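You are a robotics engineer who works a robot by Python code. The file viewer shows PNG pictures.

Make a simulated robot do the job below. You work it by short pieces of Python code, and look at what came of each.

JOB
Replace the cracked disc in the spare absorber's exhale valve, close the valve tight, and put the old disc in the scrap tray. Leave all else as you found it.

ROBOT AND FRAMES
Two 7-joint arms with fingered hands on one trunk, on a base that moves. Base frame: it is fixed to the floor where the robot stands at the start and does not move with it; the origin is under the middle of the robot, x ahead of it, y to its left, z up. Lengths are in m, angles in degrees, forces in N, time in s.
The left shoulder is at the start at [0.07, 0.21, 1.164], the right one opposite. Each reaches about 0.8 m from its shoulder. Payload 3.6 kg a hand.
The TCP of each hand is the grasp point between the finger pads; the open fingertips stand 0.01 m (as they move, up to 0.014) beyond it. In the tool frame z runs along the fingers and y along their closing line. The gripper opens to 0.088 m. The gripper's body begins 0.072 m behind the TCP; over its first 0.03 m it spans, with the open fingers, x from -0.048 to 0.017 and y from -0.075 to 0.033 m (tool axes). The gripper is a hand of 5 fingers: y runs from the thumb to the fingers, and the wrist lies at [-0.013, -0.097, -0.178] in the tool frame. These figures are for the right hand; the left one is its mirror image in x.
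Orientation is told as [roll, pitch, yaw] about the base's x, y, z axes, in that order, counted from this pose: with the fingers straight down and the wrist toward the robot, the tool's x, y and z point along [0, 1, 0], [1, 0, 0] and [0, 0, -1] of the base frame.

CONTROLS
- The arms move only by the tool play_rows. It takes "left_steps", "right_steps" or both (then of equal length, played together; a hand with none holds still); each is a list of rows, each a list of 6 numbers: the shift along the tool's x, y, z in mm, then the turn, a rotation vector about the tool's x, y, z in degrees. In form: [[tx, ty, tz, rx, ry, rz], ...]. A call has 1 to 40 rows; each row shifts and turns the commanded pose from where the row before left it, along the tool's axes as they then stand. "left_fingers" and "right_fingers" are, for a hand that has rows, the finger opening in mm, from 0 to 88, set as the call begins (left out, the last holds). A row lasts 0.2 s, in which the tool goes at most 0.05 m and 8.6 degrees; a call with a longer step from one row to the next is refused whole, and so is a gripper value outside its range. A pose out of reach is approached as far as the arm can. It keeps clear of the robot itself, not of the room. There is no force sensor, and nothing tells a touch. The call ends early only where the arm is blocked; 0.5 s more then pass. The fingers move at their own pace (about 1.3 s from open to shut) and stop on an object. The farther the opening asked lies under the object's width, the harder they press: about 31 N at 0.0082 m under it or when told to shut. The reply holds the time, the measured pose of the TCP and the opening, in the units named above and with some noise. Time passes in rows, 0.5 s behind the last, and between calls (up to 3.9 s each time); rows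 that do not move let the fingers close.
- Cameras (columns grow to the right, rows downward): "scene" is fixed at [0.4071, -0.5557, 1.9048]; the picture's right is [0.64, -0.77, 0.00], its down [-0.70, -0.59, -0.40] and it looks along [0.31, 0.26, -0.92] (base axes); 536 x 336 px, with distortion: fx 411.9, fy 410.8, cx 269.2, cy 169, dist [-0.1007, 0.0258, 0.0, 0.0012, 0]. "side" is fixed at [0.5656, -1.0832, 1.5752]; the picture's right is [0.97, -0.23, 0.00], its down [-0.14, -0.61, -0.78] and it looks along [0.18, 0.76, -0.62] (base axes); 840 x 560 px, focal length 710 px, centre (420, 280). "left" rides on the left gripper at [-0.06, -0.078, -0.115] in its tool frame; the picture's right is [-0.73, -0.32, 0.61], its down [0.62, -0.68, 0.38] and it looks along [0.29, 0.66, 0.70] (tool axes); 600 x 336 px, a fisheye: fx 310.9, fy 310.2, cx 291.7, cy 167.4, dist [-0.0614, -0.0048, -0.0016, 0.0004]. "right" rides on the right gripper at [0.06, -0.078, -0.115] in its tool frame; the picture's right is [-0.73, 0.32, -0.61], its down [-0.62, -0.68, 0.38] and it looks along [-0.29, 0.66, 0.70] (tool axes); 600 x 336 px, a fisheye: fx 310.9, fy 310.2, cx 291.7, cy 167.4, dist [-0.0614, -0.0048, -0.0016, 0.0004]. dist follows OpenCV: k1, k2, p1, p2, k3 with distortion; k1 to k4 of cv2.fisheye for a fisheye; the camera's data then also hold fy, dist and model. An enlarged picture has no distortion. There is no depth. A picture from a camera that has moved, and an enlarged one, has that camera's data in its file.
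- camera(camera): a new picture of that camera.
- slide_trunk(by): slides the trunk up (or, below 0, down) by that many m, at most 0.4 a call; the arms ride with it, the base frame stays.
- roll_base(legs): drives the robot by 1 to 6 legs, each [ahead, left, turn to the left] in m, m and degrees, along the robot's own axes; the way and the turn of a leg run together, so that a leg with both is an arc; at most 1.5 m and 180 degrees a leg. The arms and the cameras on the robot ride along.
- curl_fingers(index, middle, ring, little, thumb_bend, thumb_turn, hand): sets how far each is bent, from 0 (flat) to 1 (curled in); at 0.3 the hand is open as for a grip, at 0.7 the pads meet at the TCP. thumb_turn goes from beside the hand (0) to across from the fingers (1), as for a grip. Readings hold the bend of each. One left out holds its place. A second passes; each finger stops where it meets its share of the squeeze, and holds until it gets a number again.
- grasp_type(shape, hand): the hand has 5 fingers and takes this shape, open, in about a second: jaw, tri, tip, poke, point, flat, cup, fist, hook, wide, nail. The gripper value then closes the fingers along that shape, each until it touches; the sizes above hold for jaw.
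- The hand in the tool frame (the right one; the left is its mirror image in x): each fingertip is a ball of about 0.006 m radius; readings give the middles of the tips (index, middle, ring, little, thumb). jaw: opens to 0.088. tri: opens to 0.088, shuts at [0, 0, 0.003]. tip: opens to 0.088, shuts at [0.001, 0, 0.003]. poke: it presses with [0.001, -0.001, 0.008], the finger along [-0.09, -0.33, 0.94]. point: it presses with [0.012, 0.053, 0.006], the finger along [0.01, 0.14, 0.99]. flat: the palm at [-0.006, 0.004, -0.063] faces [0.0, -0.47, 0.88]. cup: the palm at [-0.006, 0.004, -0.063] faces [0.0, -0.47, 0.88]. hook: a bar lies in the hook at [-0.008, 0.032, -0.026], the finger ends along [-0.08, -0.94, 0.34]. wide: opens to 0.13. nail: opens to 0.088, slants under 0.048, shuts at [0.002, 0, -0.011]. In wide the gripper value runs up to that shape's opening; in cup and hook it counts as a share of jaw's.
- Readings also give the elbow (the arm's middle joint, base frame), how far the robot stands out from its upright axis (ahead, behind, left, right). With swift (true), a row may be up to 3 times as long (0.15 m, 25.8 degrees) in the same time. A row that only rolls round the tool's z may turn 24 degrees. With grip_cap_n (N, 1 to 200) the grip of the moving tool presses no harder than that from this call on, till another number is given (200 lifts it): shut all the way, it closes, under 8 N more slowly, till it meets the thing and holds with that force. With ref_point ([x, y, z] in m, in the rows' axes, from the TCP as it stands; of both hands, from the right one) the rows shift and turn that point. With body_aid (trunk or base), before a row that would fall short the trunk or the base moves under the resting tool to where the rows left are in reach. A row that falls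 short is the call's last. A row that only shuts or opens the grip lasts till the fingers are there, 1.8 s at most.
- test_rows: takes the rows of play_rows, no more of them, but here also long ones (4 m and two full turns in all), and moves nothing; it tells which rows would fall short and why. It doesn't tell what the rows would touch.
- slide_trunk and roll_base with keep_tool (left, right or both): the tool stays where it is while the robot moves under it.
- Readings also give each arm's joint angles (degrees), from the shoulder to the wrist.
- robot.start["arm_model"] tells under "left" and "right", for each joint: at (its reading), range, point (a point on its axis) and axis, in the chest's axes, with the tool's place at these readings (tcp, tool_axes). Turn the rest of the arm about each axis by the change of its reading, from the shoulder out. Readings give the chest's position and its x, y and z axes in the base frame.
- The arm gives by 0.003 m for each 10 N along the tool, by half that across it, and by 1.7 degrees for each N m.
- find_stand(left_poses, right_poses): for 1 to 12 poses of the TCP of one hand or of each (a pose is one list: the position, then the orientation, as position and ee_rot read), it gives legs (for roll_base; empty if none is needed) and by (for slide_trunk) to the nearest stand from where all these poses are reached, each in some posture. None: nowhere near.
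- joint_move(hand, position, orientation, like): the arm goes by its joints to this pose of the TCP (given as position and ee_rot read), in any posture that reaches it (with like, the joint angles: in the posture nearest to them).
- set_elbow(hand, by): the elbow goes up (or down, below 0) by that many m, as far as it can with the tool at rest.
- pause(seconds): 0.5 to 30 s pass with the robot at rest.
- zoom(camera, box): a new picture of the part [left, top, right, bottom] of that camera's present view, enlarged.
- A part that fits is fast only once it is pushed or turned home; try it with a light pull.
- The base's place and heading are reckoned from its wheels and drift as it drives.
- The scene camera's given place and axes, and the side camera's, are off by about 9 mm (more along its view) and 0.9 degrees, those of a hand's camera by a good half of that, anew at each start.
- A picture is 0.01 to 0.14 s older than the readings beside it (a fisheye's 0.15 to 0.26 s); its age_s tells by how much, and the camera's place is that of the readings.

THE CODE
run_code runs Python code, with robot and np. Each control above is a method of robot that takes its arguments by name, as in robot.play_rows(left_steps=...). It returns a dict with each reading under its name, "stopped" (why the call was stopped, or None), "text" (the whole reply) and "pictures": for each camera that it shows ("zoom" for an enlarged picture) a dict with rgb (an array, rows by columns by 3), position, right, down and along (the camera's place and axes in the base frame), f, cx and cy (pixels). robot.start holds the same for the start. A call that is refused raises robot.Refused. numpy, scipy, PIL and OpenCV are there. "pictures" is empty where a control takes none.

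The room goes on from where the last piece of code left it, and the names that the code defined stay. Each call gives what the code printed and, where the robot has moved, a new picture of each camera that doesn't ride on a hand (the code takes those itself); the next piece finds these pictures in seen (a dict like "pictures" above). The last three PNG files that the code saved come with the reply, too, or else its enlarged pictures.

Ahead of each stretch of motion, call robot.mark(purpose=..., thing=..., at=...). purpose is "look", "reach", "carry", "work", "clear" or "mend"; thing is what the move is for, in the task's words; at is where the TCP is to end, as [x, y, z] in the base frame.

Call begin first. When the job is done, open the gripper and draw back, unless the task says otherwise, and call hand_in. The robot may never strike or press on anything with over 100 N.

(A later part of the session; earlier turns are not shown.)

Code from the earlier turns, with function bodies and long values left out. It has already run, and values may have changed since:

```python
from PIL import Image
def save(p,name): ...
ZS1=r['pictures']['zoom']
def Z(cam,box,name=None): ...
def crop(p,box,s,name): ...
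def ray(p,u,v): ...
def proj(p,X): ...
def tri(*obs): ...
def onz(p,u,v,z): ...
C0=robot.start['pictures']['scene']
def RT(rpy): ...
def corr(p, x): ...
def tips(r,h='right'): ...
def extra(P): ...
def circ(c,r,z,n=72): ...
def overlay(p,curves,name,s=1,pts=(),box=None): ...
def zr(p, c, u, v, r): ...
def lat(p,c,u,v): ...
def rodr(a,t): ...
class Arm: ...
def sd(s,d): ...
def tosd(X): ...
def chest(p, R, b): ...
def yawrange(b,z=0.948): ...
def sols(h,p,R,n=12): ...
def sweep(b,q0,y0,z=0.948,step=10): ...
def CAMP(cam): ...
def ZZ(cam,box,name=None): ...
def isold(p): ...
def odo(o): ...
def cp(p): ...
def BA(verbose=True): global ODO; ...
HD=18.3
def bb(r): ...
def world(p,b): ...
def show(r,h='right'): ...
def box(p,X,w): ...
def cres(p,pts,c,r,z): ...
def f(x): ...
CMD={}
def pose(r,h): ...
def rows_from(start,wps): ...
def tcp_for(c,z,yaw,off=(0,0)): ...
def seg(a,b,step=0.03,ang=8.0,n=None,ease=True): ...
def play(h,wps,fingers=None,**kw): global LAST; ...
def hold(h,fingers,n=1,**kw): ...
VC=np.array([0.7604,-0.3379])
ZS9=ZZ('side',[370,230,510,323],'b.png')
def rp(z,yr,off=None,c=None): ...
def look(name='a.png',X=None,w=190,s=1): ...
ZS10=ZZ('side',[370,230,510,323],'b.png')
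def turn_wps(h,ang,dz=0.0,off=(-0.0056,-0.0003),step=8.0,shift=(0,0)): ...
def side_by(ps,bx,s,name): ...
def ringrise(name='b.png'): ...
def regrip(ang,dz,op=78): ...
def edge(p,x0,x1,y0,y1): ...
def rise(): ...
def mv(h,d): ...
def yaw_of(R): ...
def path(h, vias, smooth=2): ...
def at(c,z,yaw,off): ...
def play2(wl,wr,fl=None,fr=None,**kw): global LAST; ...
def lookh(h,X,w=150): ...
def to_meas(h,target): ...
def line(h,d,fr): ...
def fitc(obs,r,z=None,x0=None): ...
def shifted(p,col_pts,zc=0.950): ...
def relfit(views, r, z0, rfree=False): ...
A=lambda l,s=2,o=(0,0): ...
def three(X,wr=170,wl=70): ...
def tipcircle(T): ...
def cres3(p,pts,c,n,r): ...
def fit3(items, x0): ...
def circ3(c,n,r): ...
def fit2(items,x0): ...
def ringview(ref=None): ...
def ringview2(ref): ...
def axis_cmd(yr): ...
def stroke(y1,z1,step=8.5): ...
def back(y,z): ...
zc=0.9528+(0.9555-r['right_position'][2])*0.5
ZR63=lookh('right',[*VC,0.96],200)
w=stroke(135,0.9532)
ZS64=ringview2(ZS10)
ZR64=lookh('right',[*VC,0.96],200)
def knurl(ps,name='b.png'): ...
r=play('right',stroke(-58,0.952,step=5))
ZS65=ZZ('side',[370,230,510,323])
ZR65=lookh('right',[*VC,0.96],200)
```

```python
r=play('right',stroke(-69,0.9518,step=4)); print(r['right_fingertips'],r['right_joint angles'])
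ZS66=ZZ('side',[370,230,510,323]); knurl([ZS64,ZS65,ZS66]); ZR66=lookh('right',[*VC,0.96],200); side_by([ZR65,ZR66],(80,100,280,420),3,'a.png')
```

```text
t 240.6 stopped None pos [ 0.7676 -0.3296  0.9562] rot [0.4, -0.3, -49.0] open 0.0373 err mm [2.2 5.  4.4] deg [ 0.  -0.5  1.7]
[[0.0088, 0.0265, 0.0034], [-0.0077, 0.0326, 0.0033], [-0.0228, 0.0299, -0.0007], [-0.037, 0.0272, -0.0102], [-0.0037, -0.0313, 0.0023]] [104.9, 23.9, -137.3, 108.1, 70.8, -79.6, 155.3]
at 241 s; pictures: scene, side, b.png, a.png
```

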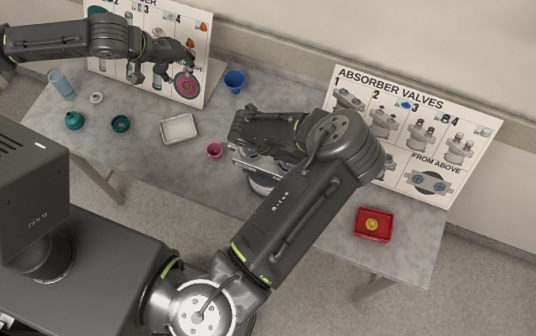

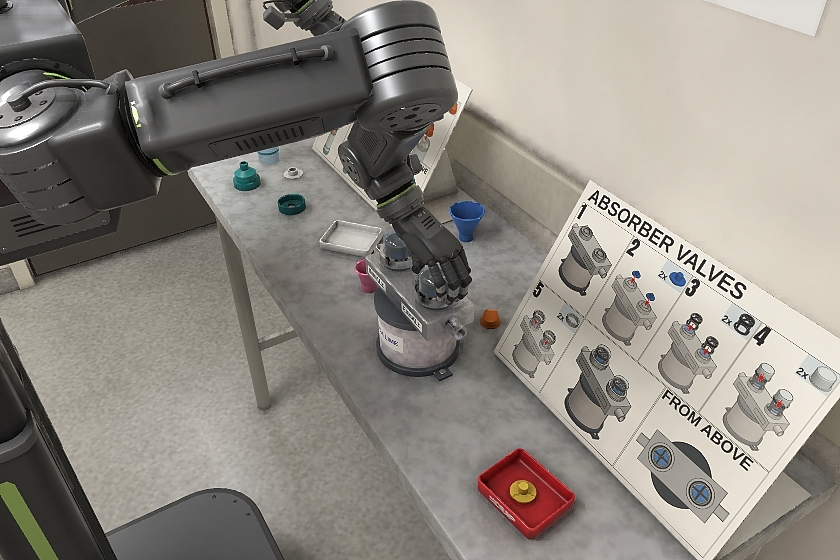

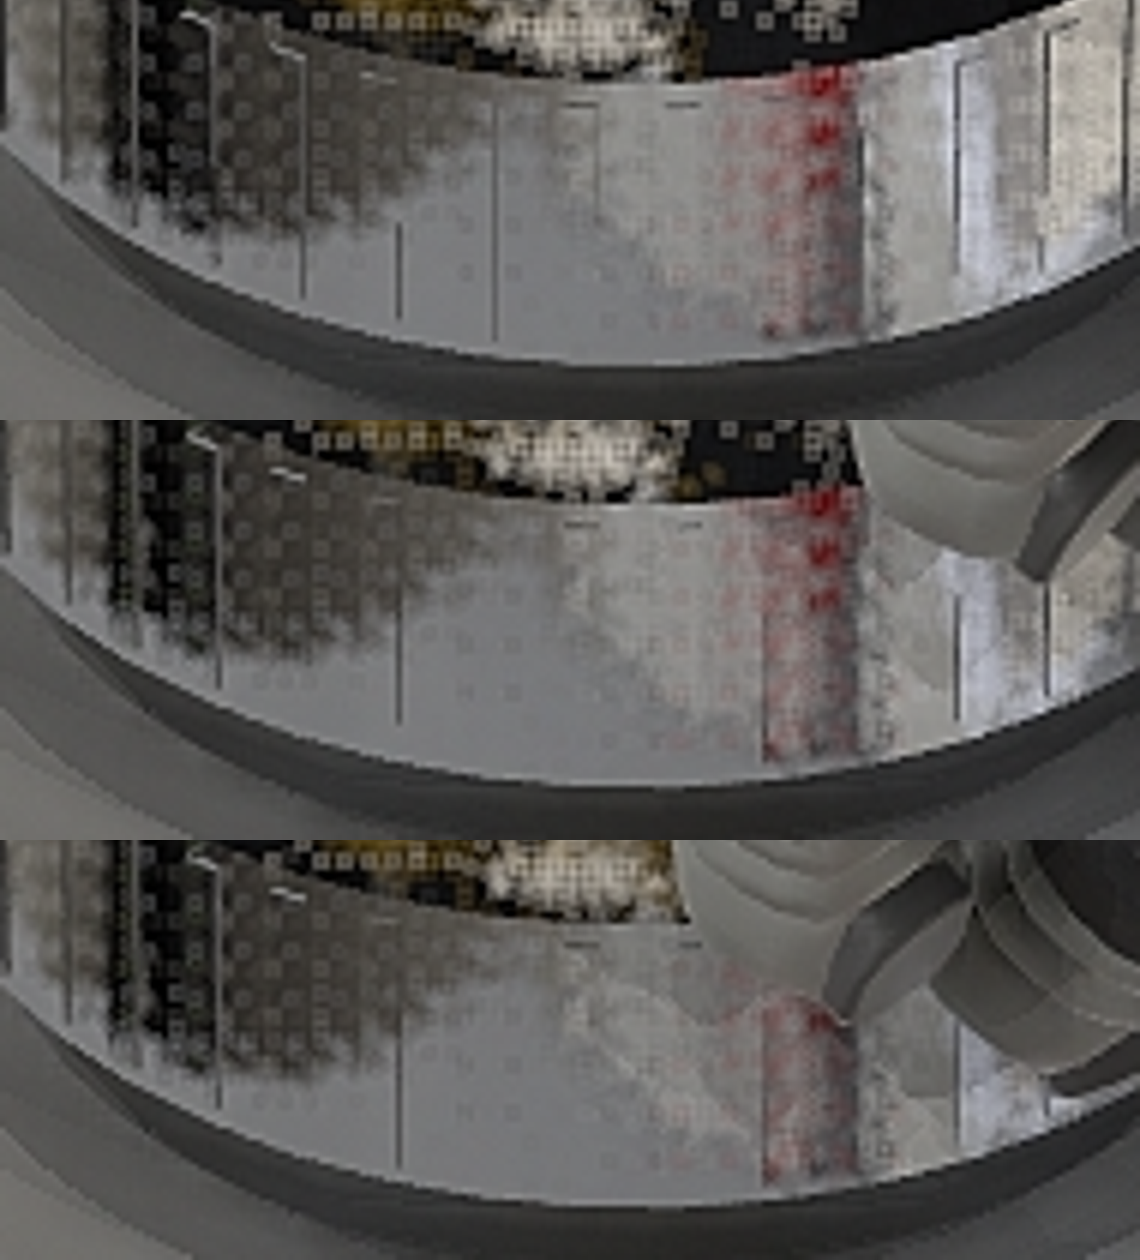

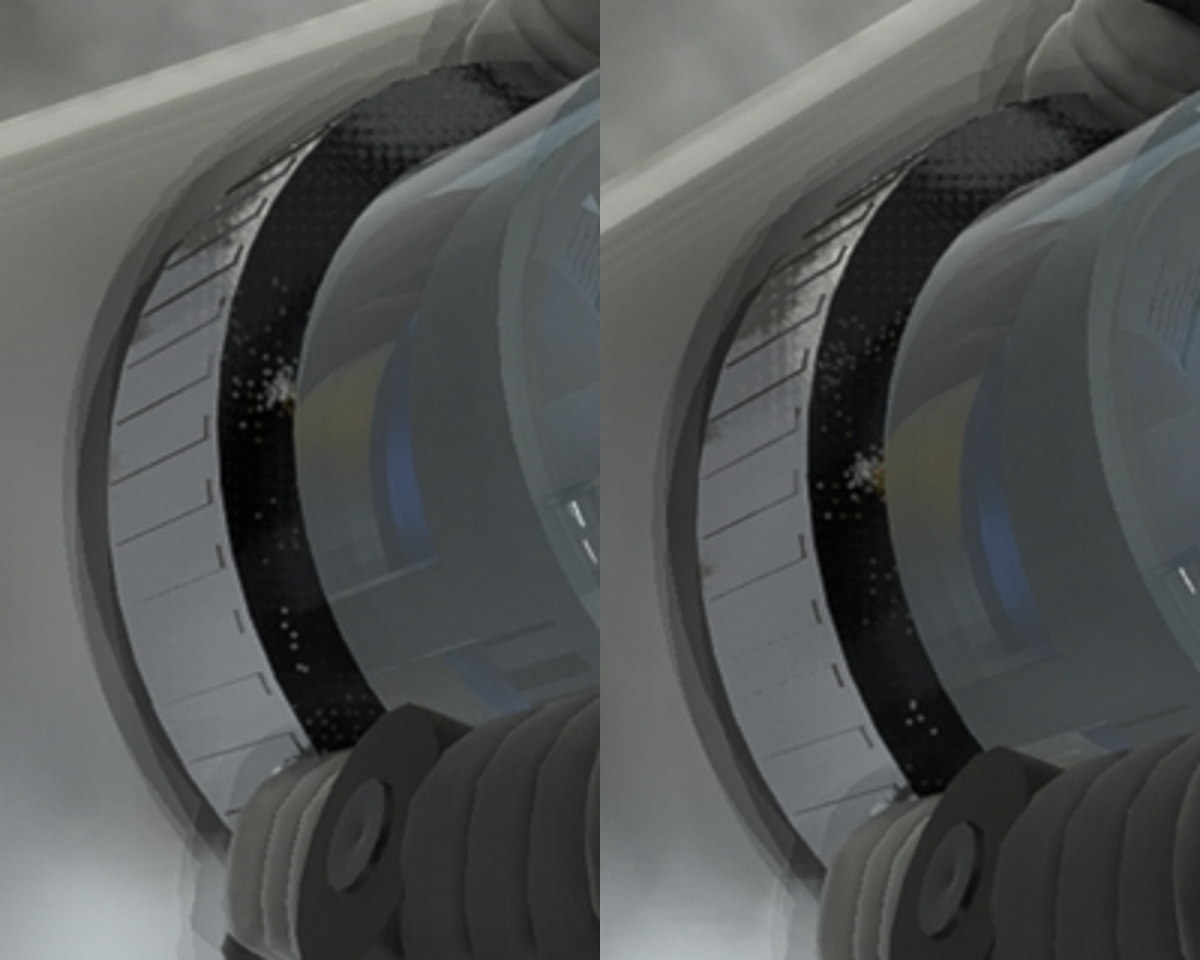

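```python
r=play('right',[mv('right',[0,0,0.002]),mv('right',[0,0,0.004])])
ZS67=ZZ('side',[370,230,510,323]); knurl([ZS9,ZS66,ZS67],'c.png')
e=[edge(z,372,376,455,478) for z in (ZS9,ZS66,ZS67)]; print(e); assert abs(e[2]-e[0])<1.5
robot.mark(purpose='clear',thing='exhale valve ring',at=[0.69,-0.50,1.12])
g=CMD['right']; y0=yaw_of(g[1])
wr=[g,g,g]+path('right',[(np.r_[g[0][:2],1.01],y0,0.018),(np.r_[0.745,-0.39,1.075],y0+35,0.035),(np.r_[0.70,-0.52,1.12],HD,0.04)])
wl=[CMD['left']]
print(robot.test_rows(right_steps=rows_from(CMD['right'],wr))['text'][:30])
r=play('right',wr,88)
ZS68=ZZ('side',[340,210,500,390],'a.png'); ZC68=ZZ('scene',[215,120,325,210],'b.png')
```

```text
t 241.7 stopped None pos [ 0.7767 -0.3353  0.9589] rot [0.1, -0.4, -50.7] open 0.0208 err mm [11.3 -0.7  3.1] deg [-0.2 -0.3  0. ]
[np.float64(469.6), np.float64(469.6), np.float64(469.6)]
every row is in reach
right fi
t 246.7 stopped None pos [ 0.7003 -0.52    1.1232] rot [0.1, 0.0, 18.2] open 0.0833 err mm [0.3 0.  3.2] deg [ 0.1  0.  -0.1]
at 247 s; pictures: scene, side, c.png, a.png, b.png
```

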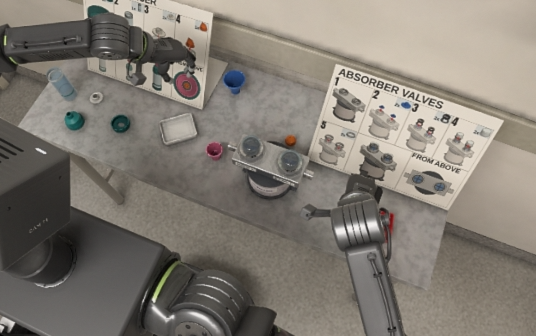

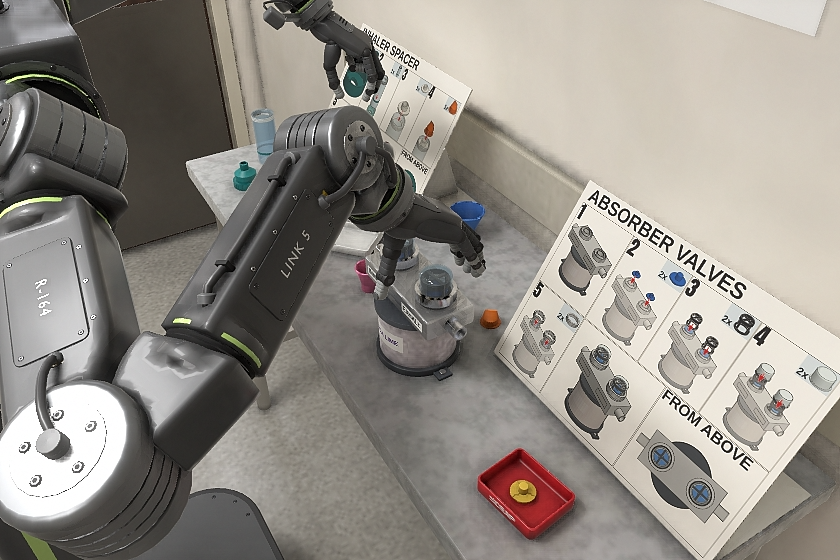

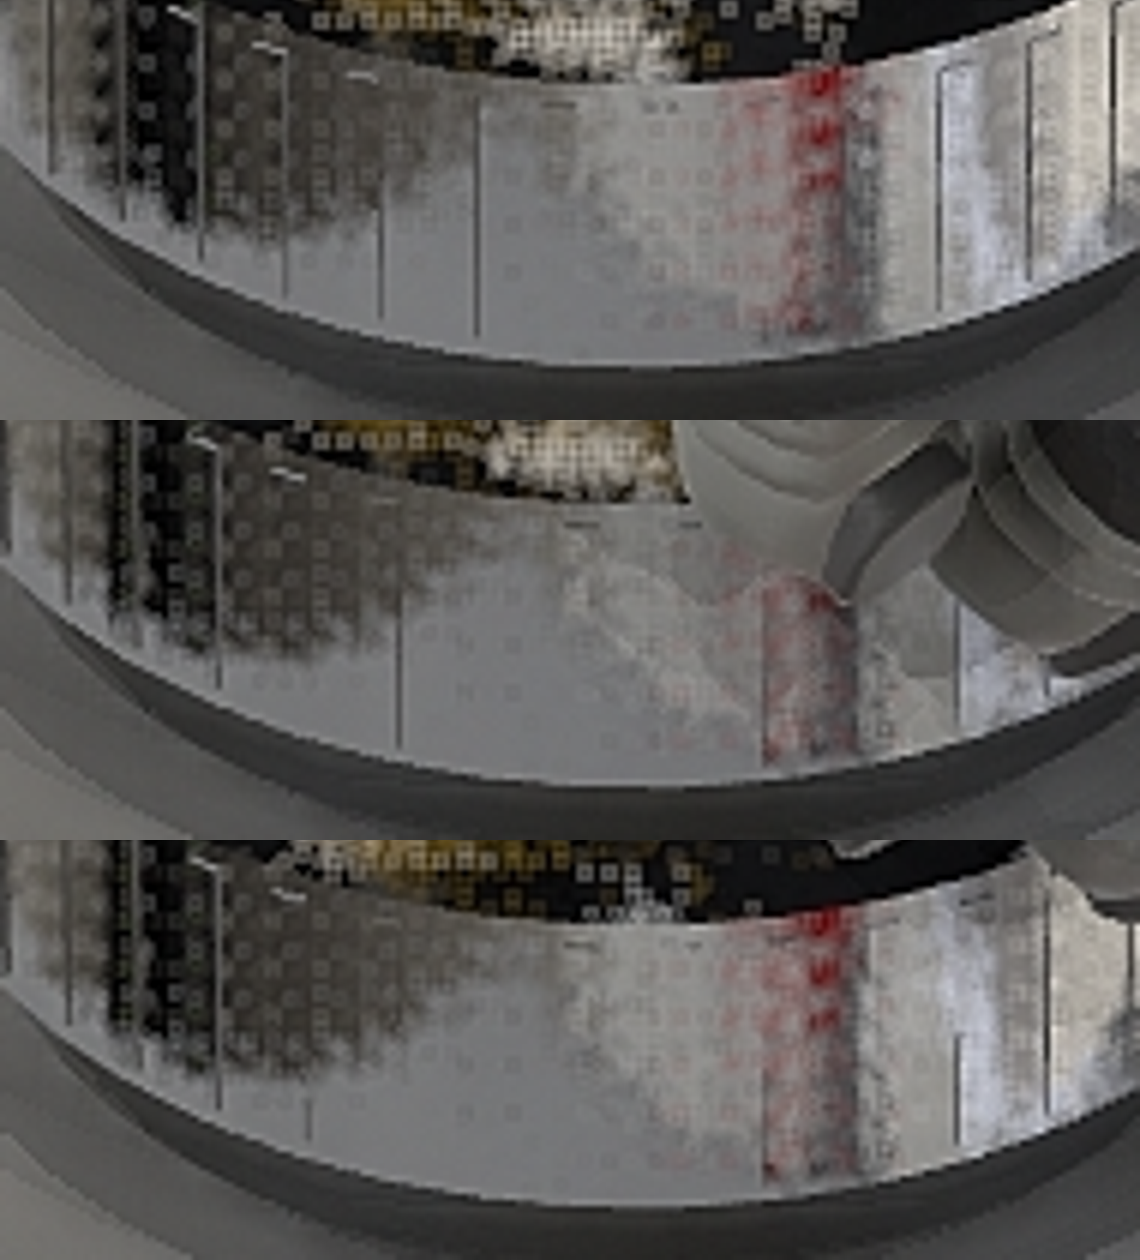

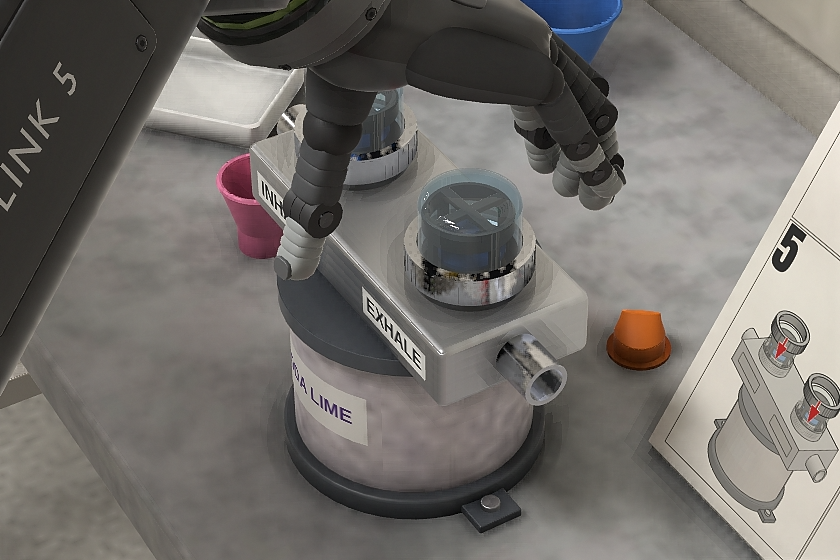

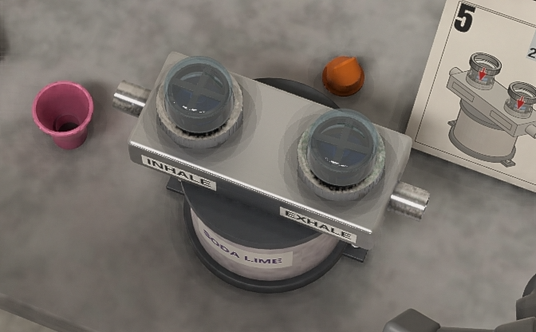

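```python
robot.mark(purpose='clear',thing='left hand',at=[0.70,-0.06,1.13])
r=hold('left',88,1)
ZS69=ZZ('side',[370,240,510,333]); side_by([ZS1,ZS69],(240,120,560,440),2,'a.png')
ZL69=lookh('left',[0.745,-0.285,0.96],130); crop(ZL69,(0,0,600,600),2,'b.png')
Cn=CAMP('scene'); side_by([C0,Cn],(0,0,536,300),1,'c.png')
print([edge(z,372,376,395,418) for z in (ZS1,ZS69)])
```

```text
t 251.8 stopped None pos [ 0.7006 -0.0621  1.1318] rot [-0.1, -0.1, -17.9] open 0.0827 err mm [ 0.6 -2.1  1.8] deg [-0.1 -0.1  0.1]
[np.float64(409.6), np.float64(409.6)]
at 252 s; pictures: scene, side, a.png, b.png, c.png
```

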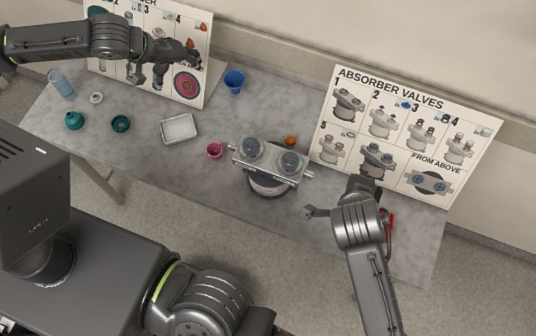

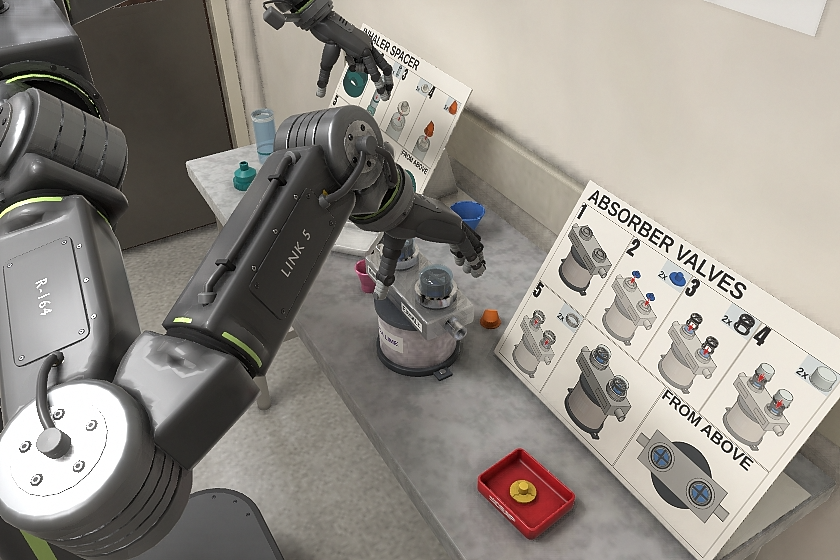

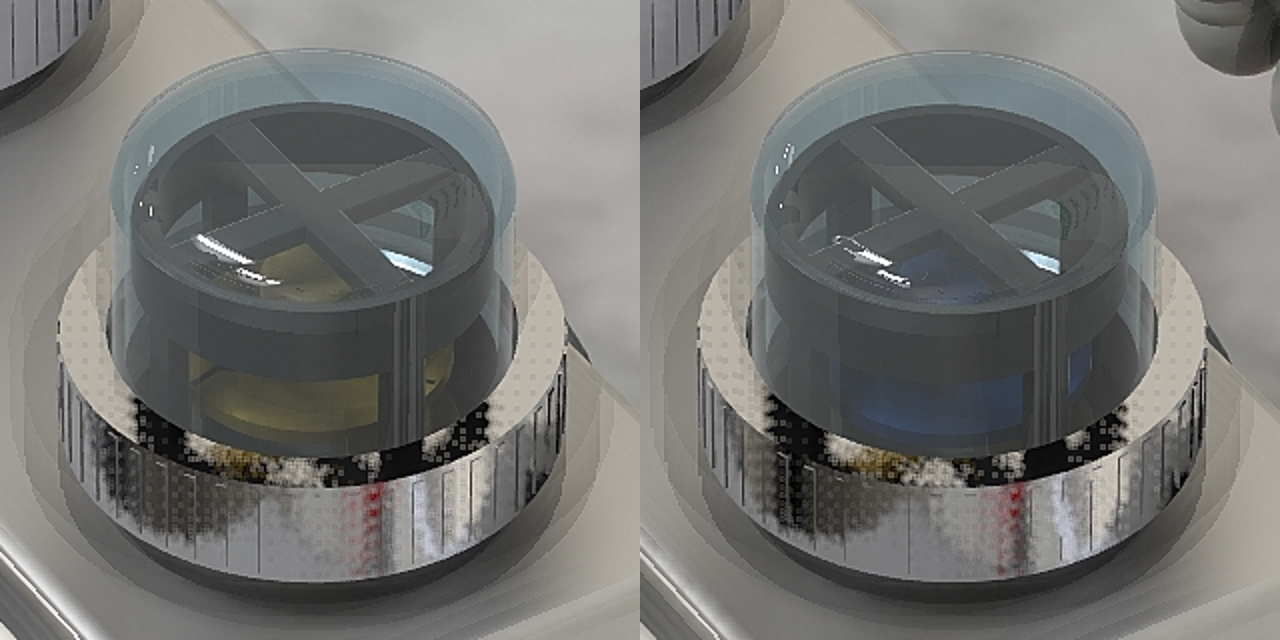

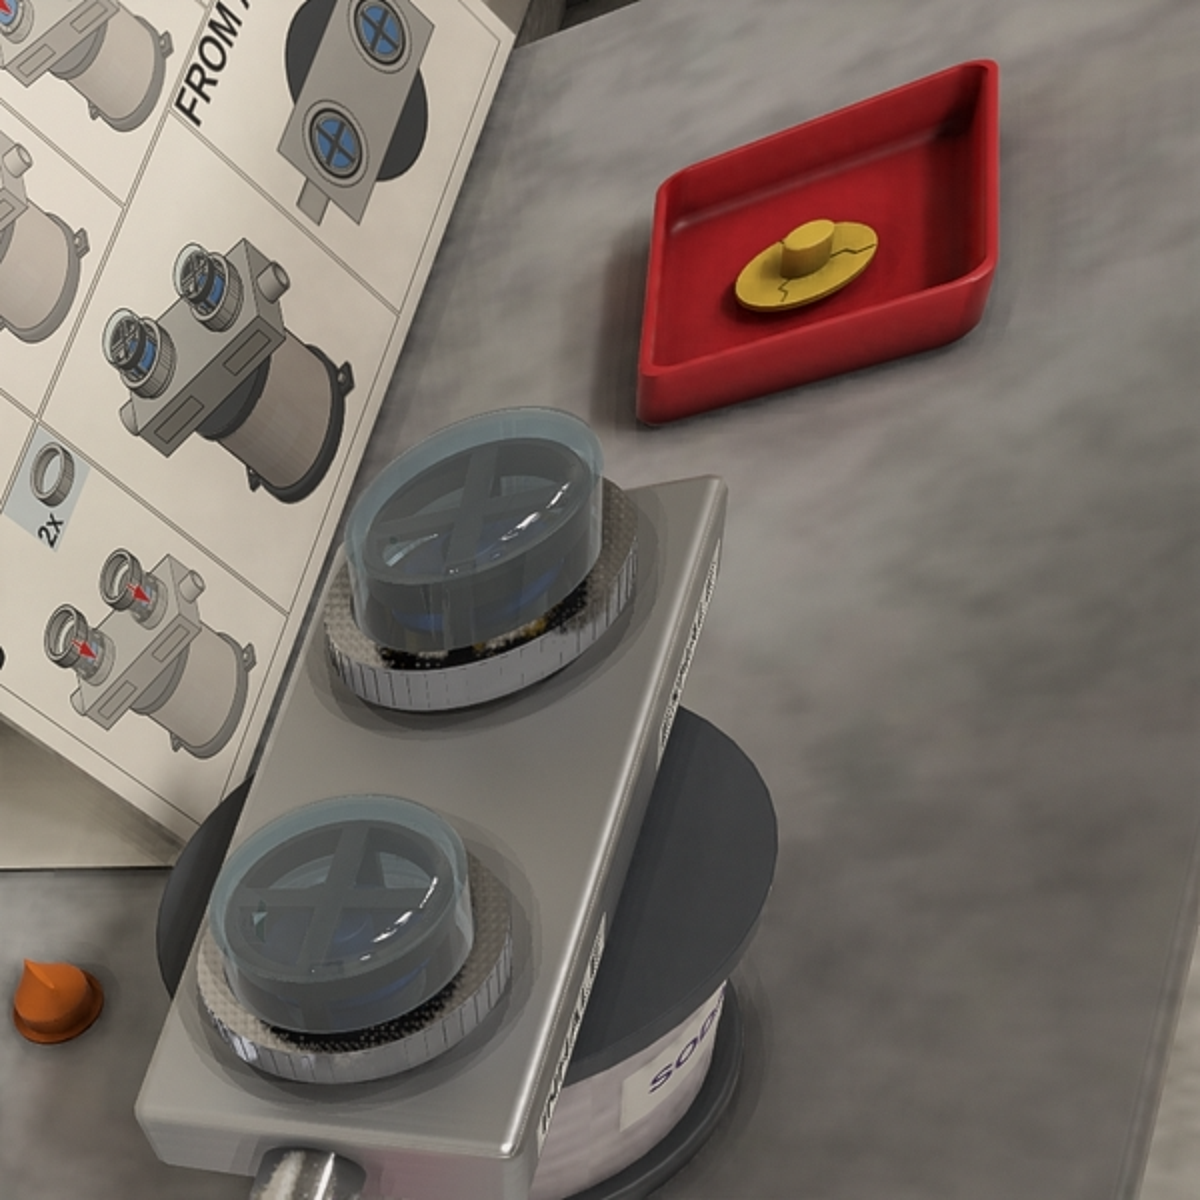

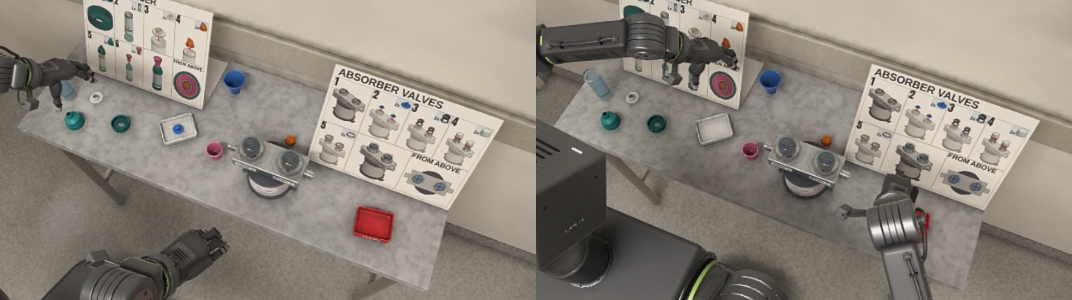

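Request:
hand_in()

```text
Handed in.
```

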